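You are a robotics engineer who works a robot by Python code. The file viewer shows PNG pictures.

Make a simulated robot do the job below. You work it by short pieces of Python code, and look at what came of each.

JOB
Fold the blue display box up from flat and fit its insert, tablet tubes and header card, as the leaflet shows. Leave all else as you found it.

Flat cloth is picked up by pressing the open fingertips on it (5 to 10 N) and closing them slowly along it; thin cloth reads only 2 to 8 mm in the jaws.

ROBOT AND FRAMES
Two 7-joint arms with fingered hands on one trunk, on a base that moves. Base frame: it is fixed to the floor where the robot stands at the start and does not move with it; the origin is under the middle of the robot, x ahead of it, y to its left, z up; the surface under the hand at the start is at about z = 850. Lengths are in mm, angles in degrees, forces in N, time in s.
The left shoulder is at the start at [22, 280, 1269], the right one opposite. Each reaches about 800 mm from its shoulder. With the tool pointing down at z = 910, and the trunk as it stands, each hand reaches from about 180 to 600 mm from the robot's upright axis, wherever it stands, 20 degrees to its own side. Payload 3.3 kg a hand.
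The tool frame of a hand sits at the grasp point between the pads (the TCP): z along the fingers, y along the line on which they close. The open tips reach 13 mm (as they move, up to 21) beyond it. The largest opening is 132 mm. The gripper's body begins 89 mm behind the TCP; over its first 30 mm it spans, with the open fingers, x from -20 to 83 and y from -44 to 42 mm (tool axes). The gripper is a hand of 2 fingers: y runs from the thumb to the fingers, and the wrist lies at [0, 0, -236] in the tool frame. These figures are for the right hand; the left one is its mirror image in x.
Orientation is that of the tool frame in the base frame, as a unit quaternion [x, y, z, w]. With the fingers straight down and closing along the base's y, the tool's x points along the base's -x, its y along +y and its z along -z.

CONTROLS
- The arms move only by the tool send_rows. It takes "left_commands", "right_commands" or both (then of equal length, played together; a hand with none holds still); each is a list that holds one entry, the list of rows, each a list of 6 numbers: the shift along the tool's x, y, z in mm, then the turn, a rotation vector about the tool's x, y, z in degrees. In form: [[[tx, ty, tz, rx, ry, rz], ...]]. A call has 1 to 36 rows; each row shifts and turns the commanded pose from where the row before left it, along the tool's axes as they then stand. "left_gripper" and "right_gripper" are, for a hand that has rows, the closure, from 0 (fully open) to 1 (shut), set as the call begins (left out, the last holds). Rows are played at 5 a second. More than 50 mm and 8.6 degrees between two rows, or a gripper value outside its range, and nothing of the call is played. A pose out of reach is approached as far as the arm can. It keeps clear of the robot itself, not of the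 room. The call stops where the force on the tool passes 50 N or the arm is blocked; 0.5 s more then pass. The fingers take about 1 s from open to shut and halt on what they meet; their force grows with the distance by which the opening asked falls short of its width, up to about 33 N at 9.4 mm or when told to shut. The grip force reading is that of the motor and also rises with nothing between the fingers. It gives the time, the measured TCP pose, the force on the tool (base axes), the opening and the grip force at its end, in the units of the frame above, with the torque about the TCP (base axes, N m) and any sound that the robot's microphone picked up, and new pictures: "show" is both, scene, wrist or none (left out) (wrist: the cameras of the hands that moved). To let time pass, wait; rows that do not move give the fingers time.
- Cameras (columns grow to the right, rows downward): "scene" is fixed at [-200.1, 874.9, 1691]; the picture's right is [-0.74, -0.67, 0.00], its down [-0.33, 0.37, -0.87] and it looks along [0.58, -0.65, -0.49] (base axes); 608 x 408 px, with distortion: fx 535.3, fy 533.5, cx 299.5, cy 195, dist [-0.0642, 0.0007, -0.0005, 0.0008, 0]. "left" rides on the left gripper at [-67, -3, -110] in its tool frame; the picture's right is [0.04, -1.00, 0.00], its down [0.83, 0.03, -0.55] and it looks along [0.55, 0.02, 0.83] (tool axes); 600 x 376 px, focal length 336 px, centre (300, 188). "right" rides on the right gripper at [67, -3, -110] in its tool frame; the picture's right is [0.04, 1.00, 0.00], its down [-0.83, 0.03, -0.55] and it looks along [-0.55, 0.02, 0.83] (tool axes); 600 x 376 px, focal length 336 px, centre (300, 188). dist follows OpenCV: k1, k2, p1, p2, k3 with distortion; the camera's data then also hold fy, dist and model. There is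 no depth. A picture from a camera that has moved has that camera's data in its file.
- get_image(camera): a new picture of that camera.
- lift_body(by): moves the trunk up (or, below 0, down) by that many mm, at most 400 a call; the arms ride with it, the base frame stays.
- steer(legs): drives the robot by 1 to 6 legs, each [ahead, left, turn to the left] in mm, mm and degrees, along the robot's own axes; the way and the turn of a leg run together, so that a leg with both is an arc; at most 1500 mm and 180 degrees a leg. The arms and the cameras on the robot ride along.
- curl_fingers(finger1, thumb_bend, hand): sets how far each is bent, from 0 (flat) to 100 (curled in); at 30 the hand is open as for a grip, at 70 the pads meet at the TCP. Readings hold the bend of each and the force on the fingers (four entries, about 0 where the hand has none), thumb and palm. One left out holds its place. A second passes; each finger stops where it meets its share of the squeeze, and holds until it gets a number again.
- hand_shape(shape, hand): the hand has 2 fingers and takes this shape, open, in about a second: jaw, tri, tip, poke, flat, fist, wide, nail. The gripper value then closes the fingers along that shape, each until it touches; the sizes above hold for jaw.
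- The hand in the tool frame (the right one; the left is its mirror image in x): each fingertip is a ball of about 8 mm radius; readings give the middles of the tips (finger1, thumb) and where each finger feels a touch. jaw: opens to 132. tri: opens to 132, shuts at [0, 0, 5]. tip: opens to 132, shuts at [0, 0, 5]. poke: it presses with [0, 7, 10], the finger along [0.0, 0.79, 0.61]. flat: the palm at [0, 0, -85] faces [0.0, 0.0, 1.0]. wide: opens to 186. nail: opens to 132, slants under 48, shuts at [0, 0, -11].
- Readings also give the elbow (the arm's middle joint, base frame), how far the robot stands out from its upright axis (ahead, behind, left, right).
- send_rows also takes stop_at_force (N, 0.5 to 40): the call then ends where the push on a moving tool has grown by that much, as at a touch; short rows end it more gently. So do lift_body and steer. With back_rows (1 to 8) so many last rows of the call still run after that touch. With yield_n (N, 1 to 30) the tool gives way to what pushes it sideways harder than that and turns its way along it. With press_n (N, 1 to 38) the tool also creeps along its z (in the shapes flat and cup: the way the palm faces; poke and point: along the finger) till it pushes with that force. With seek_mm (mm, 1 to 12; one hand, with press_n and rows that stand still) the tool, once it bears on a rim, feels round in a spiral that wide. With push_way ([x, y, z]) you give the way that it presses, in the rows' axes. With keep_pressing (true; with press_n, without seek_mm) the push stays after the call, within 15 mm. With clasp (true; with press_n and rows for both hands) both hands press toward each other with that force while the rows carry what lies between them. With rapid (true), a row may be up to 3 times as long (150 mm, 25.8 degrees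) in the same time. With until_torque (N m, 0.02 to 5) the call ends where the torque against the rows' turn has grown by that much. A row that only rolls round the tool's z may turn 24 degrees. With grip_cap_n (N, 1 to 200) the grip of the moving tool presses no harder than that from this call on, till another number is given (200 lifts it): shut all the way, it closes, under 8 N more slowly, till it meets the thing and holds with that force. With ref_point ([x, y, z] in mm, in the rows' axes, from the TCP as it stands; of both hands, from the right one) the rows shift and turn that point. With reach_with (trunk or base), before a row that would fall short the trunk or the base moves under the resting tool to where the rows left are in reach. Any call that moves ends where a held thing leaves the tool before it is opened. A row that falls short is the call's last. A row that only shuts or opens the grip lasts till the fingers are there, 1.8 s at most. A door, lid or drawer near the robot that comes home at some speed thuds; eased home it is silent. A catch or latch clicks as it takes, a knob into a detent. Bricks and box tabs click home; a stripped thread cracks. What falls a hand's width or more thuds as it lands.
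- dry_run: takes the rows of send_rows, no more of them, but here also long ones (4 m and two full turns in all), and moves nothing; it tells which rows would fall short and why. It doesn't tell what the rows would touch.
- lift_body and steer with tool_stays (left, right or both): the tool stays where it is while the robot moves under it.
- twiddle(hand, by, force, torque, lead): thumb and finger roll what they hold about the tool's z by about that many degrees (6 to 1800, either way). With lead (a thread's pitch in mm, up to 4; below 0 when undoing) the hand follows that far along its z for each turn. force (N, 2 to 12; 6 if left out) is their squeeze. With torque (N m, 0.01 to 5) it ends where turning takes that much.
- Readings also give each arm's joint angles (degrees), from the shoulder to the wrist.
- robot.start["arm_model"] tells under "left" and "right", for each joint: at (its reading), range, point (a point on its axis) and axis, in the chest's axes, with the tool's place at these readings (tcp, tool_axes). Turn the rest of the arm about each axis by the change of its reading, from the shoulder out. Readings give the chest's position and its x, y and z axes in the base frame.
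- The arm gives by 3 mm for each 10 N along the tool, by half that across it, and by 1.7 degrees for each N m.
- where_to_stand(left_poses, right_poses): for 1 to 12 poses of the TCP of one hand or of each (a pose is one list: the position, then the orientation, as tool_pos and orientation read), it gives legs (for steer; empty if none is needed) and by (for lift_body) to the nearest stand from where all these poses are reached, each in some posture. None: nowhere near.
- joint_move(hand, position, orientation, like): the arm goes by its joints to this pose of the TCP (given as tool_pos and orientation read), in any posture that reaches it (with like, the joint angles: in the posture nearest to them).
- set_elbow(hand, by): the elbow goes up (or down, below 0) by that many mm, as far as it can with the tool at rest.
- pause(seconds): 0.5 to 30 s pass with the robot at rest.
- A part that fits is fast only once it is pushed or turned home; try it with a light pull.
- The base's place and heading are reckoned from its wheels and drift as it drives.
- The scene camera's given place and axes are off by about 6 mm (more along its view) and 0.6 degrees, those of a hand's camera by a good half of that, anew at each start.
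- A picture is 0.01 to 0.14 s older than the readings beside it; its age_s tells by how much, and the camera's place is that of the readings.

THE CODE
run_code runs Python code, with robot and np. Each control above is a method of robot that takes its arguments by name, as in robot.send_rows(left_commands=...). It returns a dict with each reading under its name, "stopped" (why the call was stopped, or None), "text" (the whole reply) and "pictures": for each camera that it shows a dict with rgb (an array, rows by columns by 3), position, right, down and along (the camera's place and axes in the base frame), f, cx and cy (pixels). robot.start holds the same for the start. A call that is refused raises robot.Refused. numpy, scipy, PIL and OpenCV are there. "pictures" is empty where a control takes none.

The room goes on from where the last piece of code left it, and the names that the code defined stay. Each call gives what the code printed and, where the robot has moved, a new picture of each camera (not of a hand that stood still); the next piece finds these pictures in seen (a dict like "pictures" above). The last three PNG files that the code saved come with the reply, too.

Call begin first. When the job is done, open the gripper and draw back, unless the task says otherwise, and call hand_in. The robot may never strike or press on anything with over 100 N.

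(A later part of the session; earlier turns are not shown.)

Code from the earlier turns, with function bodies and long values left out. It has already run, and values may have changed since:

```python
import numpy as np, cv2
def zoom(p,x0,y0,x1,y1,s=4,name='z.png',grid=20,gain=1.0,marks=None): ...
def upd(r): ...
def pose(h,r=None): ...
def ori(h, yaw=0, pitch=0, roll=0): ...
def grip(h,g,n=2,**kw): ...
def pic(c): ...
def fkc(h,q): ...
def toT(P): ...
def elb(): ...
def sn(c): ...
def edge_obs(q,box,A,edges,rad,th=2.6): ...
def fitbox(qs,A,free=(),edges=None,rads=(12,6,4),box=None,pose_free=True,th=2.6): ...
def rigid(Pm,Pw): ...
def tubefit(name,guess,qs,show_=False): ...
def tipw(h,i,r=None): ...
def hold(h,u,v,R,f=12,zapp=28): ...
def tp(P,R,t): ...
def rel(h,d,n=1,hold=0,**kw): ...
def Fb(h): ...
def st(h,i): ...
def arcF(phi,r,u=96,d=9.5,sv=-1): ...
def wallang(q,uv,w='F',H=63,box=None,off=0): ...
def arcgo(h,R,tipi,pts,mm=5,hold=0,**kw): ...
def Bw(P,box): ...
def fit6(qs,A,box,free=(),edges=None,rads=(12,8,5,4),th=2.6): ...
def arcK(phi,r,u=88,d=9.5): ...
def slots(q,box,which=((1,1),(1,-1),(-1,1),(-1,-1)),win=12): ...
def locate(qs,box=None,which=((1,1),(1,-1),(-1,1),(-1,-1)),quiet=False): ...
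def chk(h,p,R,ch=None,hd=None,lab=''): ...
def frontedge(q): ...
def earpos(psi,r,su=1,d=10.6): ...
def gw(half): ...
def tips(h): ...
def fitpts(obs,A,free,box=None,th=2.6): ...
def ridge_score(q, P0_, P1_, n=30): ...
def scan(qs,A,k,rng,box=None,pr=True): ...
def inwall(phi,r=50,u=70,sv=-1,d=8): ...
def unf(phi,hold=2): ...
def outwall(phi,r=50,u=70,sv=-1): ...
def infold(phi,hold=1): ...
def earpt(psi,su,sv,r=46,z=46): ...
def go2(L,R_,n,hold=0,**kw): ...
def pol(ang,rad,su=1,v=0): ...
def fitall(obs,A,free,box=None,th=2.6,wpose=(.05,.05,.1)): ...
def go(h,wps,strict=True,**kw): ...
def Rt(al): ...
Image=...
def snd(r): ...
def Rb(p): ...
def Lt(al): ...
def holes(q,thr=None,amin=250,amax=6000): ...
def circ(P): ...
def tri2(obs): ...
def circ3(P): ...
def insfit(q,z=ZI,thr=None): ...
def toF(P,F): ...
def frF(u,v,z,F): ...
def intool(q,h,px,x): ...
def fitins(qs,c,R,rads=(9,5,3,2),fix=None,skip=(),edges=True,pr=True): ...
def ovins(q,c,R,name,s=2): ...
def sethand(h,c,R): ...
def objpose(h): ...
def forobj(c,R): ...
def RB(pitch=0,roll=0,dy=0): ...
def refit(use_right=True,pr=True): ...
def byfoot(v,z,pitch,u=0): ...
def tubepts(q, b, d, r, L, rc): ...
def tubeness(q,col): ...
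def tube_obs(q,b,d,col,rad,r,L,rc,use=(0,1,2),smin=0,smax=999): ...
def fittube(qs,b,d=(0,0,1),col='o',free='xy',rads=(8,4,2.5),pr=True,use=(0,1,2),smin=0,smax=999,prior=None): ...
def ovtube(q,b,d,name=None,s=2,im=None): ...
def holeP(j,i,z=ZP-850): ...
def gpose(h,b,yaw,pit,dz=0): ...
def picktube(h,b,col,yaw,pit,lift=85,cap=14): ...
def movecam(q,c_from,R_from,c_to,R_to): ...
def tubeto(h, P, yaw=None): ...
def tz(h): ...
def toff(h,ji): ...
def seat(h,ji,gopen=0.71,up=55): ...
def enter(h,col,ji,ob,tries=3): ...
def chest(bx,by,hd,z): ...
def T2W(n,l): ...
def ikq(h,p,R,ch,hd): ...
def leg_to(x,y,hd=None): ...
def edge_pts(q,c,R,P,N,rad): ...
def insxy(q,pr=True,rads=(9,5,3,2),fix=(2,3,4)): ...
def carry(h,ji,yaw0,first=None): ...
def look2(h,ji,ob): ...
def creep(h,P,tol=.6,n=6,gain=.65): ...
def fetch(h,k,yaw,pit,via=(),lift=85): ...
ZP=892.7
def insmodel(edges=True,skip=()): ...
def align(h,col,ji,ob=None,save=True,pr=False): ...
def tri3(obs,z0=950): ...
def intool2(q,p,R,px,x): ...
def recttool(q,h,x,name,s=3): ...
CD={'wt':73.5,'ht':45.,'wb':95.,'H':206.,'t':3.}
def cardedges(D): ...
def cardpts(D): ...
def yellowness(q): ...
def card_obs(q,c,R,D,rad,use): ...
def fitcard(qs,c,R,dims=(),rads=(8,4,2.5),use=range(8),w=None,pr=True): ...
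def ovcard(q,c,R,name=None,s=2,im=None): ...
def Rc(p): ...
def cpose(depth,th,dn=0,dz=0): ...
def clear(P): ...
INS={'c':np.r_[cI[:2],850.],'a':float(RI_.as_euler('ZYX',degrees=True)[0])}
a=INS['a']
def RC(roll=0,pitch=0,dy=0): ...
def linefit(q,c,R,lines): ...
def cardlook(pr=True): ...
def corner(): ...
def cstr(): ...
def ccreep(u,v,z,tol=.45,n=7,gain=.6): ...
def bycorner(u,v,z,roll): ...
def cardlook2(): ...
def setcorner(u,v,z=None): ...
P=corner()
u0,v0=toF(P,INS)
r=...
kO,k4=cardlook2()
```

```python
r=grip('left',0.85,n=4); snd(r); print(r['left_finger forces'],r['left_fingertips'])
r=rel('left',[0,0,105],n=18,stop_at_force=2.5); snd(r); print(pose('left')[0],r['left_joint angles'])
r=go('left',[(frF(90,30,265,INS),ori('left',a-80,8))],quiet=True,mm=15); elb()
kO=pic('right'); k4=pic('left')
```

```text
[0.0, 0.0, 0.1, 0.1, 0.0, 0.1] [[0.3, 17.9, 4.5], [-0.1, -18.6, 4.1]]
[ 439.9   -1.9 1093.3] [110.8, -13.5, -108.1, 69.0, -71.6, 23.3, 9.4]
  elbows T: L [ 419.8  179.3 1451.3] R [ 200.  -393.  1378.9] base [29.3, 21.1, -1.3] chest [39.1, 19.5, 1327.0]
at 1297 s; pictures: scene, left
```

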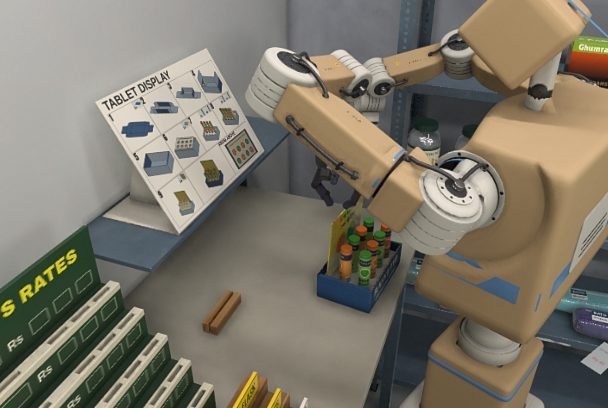

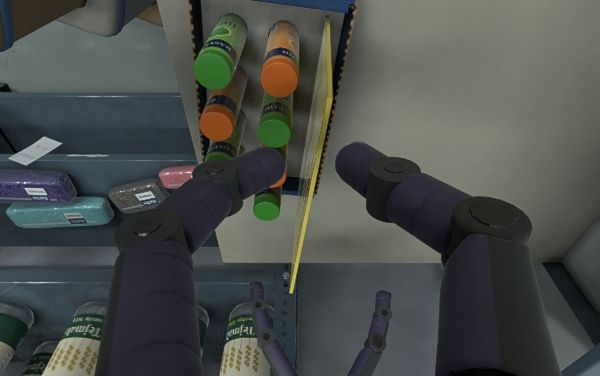

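```python
ks=pic('scene')
best=None
for pit in (0,-3,-6,-9,-12):
    R_=RC(pitch=pit); c_=frF(-1,49.5,ZP-850,INS)-R_.apply([0,0,40])
    c9,R9,_=fitcard([kO,k4],c_,R_,rads=(6,3,2.5),w=[.1,.3,.3,.3,.05,.1],use=(5,6,7)); 
    n=sum(len(card_obs(q,c9,R9,CD,2.5,(5,6,7))) for q in (kO,k4))
    if best is None or n>best[0]: best=(n,c9,R9)
n,c9,R9=best; print(n,toF(c9,INS),c9[2],R9.as_euler('ZYX',degrees=True)-[a,0,0])
ovcard(kO,c9,R9,'z1.png'); ovcard(k4,c9,R9,'z2.png'); zoom(ks,290,180,420,330,s=6,name='z3.png',grid=50)
```

```text
card n [24, 49] med 0.35 c [440.2  -1.6 852.4] ypr [13.8 -3.   0.2] {}
card n [25, 49] med 0.38 c [439.9  -1.3 852.4] ypr [13.8 -2.9  0.3] {}
card n [23, 49] med 0.37 c [439.9  -1.2 851.1] ypr [13.8 -2.9  0.4] {}
card n [14, 11] med 1.13 c [444.2   1.5 876.2] ypr [ 13.4 -10.   -0.5] {}
card n [12, 13] med 0.87 c [442.7  -1.  853.2] ypr [  9.8 -10.6  -2.8] {}
73 [-1.5 51.7] 852.4234396385561 [ 0.3 -3.   0.2]
at 1297 s; pictures: z1.png, z2.png, z3.png
```

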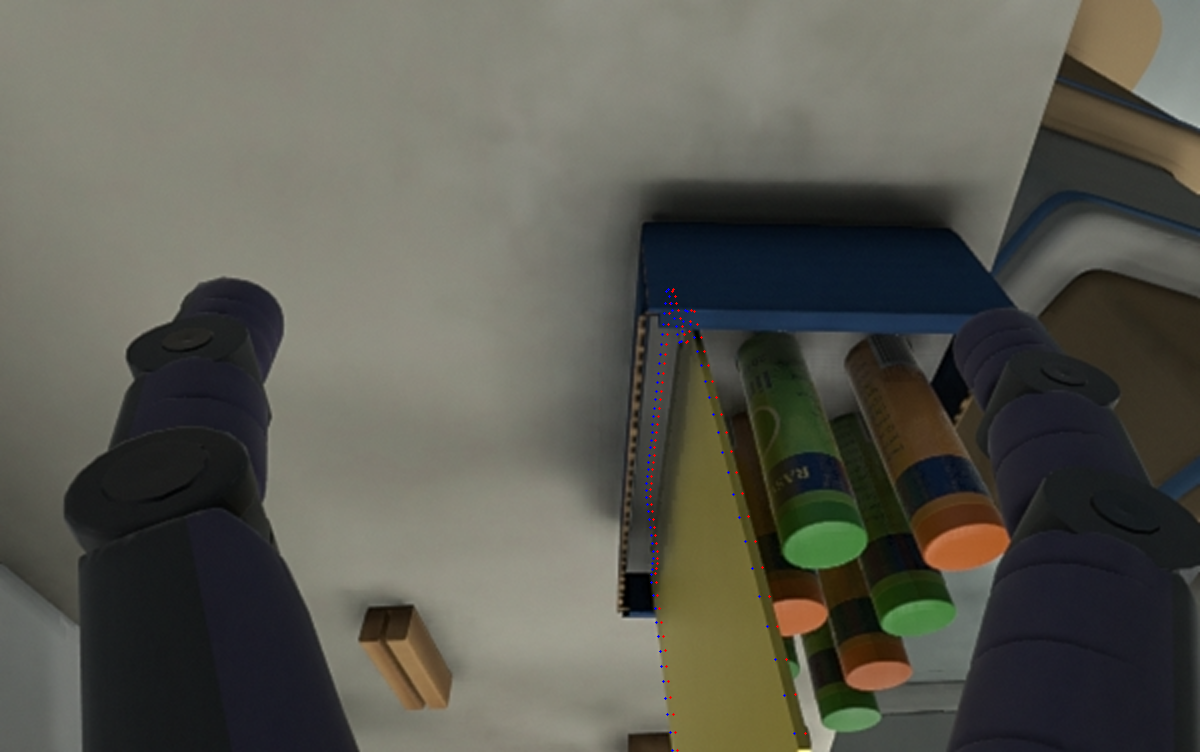

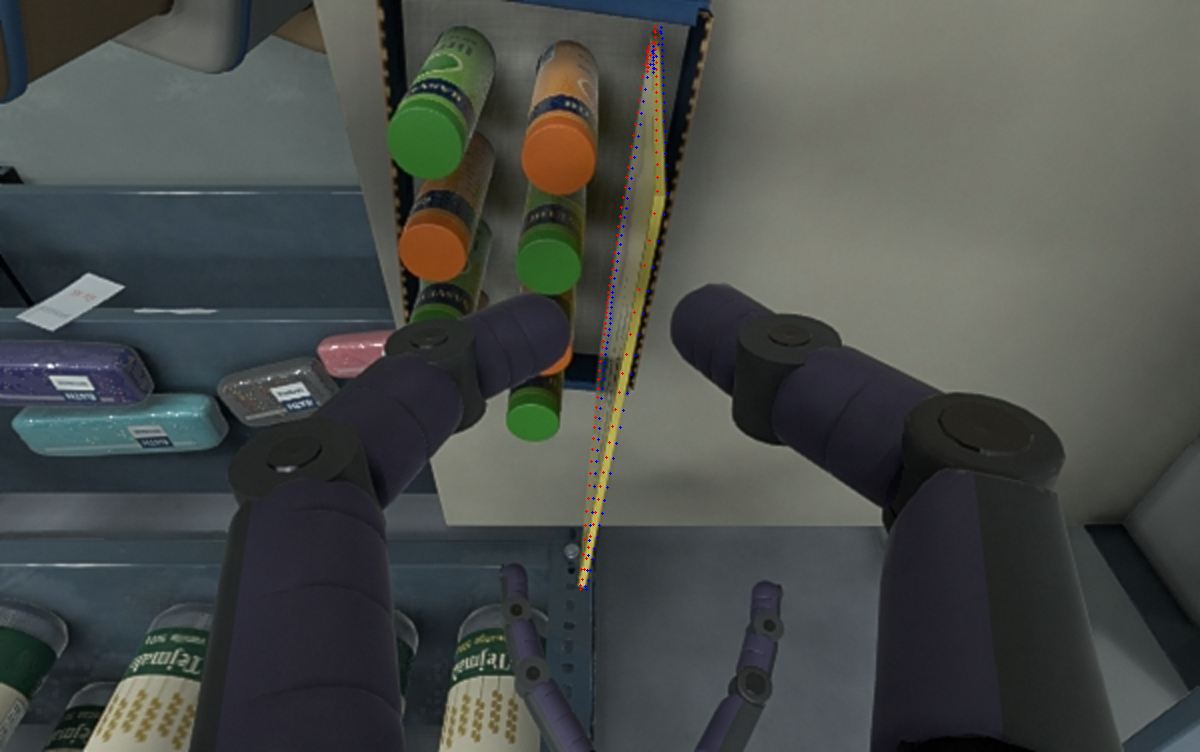

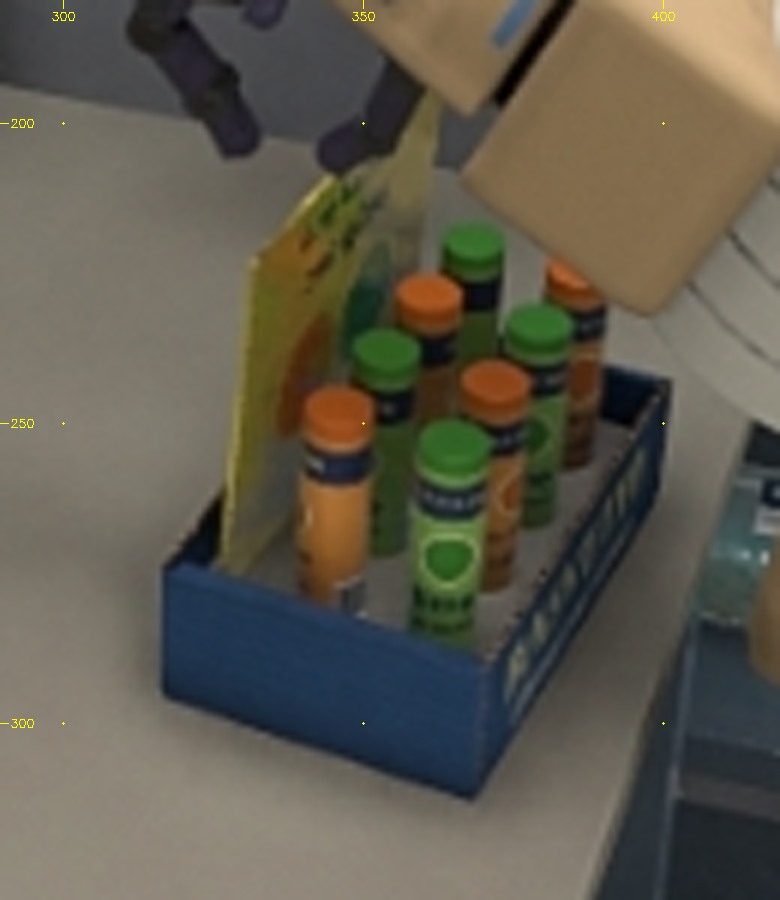

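```python
r=upd(robot.pause(seconds=20)); snd(r)
kO=pic('right'); k4=pic('left'); c10,R10,_=fitcard([kO,k4],c9,R9,rads=(6,3,2.5),w=[.1,.3,.3,.3,.05,.1],use=(5,6,7))
r=go('right',[(frF(-190,70,230,INS),ori('right',a+80,8))],quiet=True); 
P=(np.array([470,170,1180]),ori('left',-15,50)); chk('left',*P)
r=go('left',[(np.array([440,200,1150]),ori('left',-30,20)),P],quiet=True,grip=0.0,strict=False); elb(); kl=pic('left')
Image.fromarray(kl['rgb'][::-1,::-1]).resize((1500,940),Image.LANCZOS).save('z1.png')
```

```text
card n [22, 48] med 0.31 c [439.9  -1.3 851.8] ypr [13.8 -2.9  0.5] {}
 left [ 132   24 -120  140  -61  -33   98] err 0.0 m 4 elbowT [ 403.  260. 1500.] wristT [ 334.  101. 1399.]
  elbows T: L [ 416.9  263.2 1477.9] R [ 172.1 -422.7 1418.3] base [29.3, 21.1, -1.3] chest [37.4, 19.7, 1326.7]
at 1320 s; pictures: scene, right, left, z1.png
```

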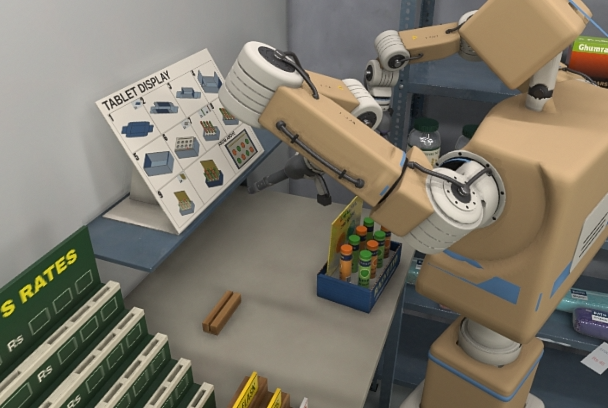

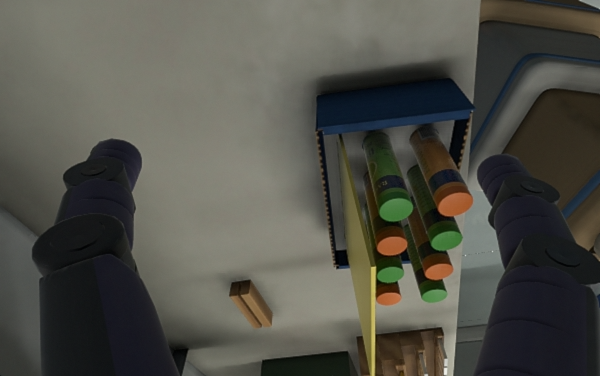

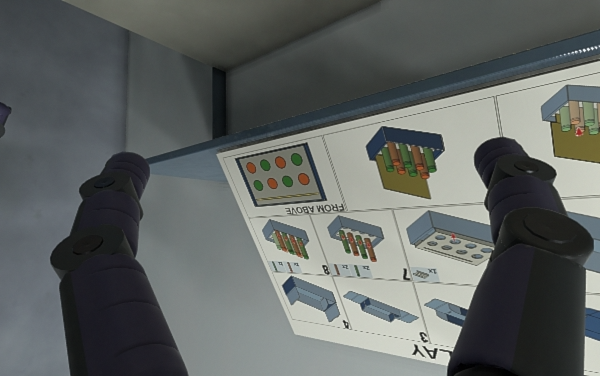

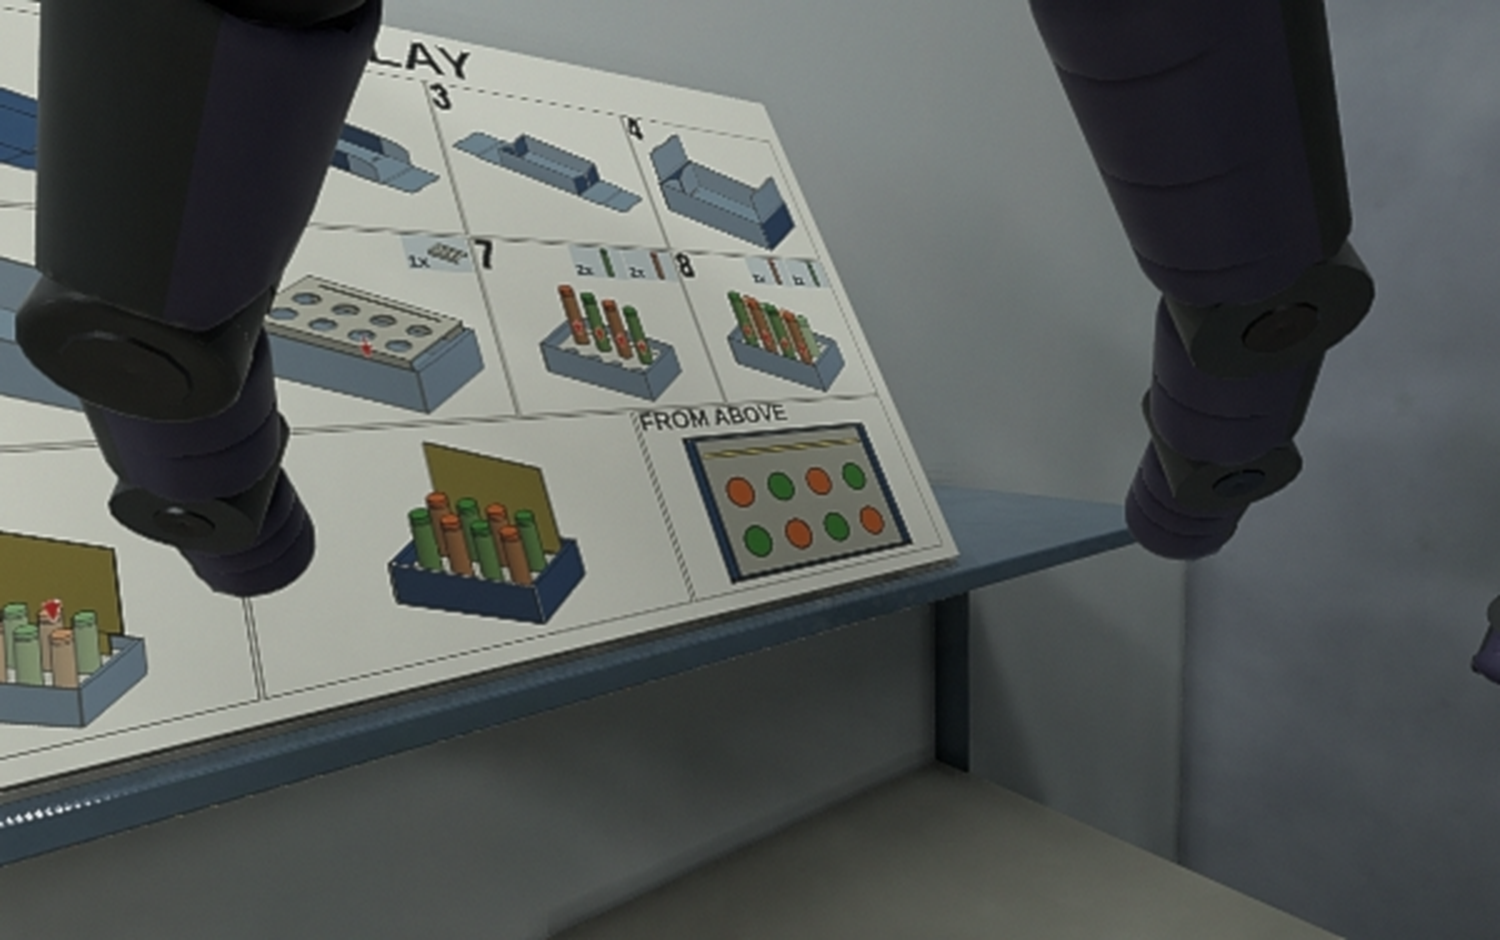

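```python
r=go('left',[(np.array([440,220,1160]),ori('left',-30,20)),(np.array([420,310,1100]),ori('left',-60,10))],quiet=True,grip=0.0,strict=False); elb()
r=go('right',[(frF(-215,110,260,INS),ori('right',a+75,8))],quiet=True,grip=0.0,strict=False); elb()
r=upd(robot.pause(seconds=3)); snd(r); print(r['left_force'],r['right_force'],r['left_grip_width'],r['right_grip_width'])
ks=pic('scene'); k4=pic('left')
s0=robot.start['pictures']['scene']['rgb']
Image.fromarray(np.hstack([s0,ks['rgb']])).resize((1824,612),Image.LANCZOS).save('z1.png')
Image.fromarray(k4['rgb'][::-1,::-1]).resize((1200,752),Image.LANCZOS).save('z2.png')
zoom(ks,290,180,420,330,s=6,name='z3.png',grid=50)
```

```text
elbows T: L [ 411.5  379.8 1425.1] R [ 171.  -424.3 1419.9] base [29.3, 21.0, -1.3] chest [37.7, 20.8, 1325.2]
  elbows T: L [ 413.4  379.8 1424.4] R [ 197.8 -377.4 1418.8] base [29.3, 21.1, -1.3] chest [37.9, 20.8, 1325.2]
[-0.7, -0.4, -0.1] [0.8, 1.0, 0.2] 130.1 131.6
at 1327 s; pictures: scene, right, left, z1.png, z2.png, z3.png
```

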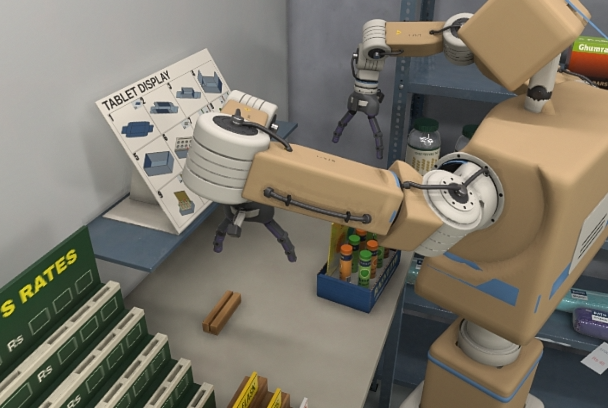

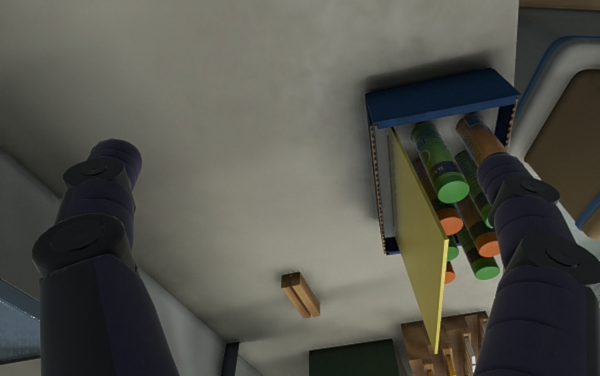

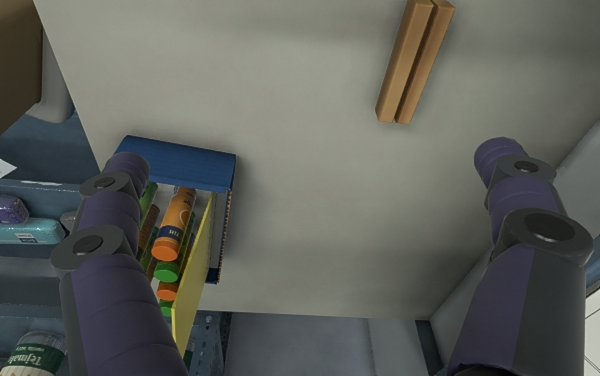

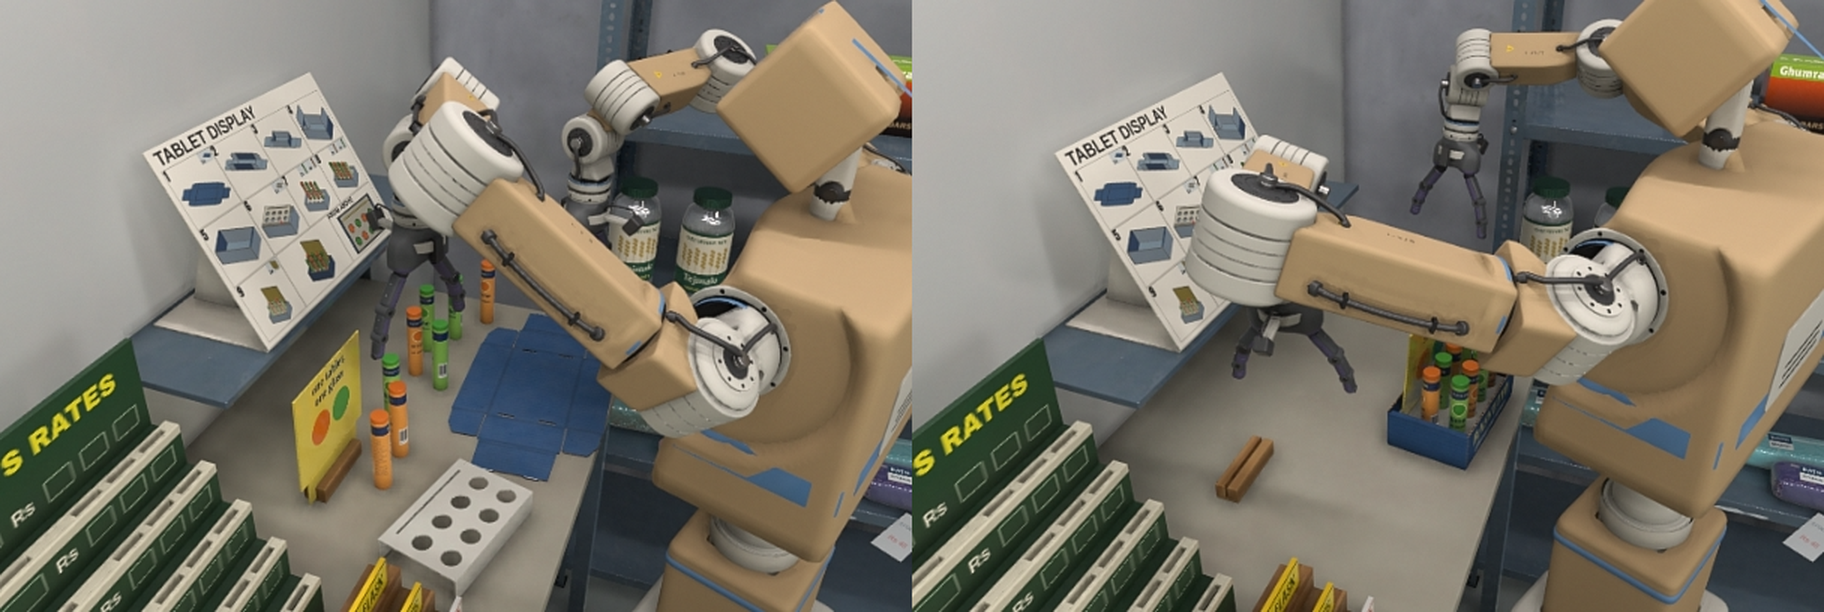

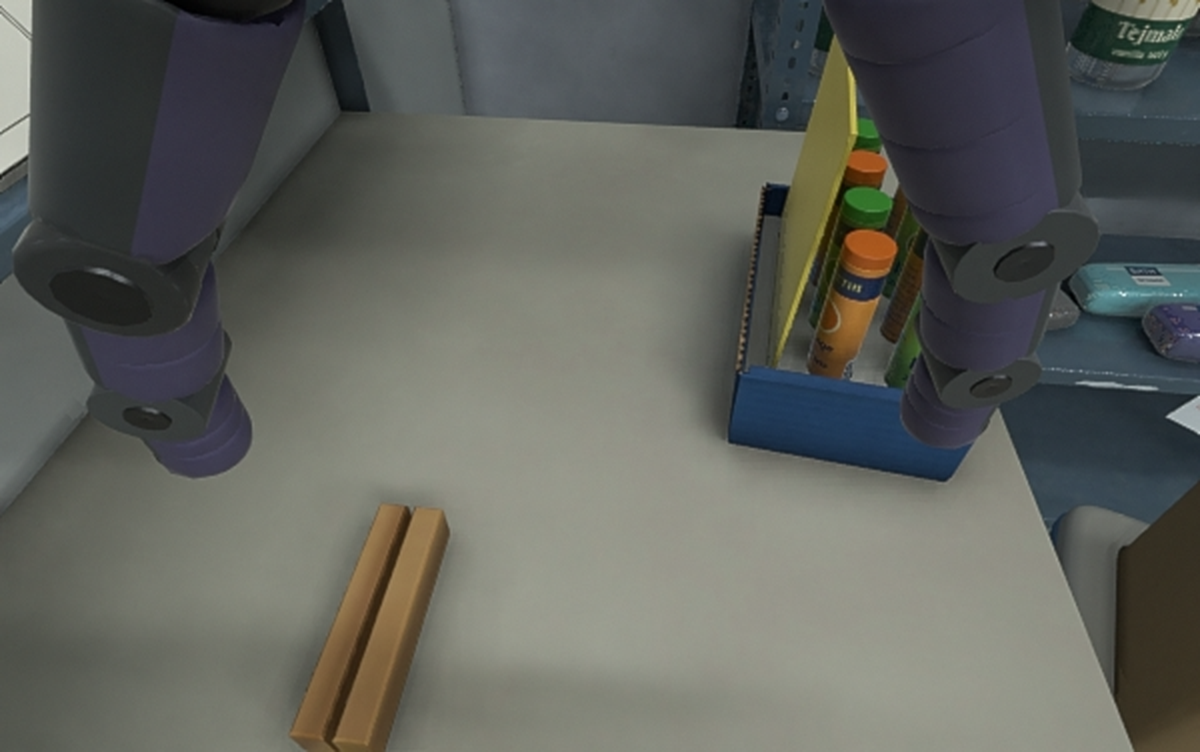

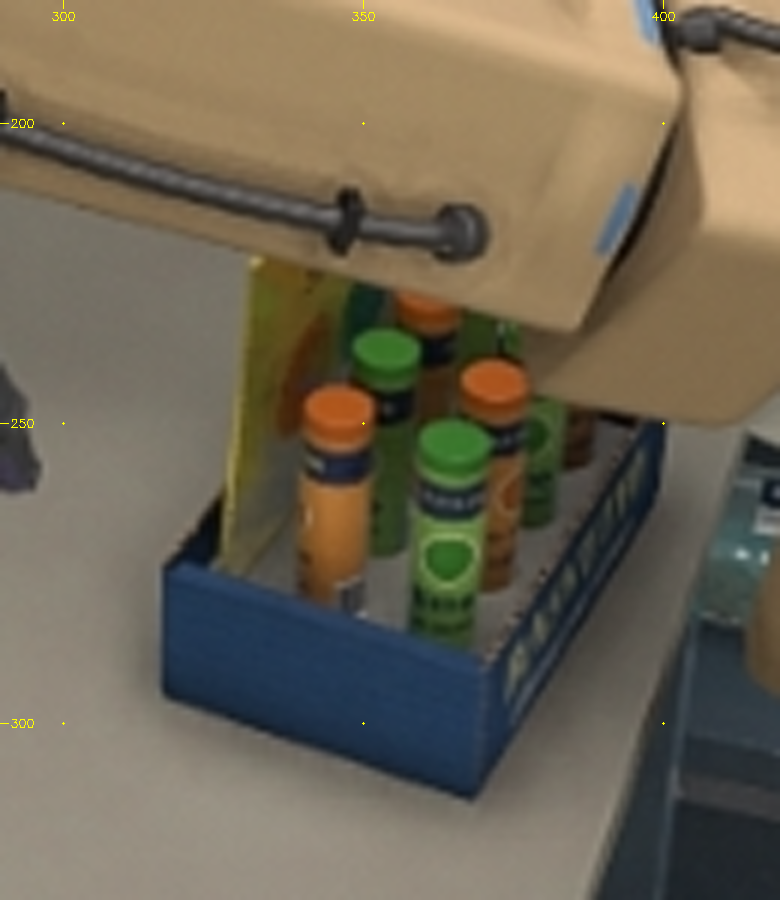

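Request:
hand_in()

```text
Handed in.
```

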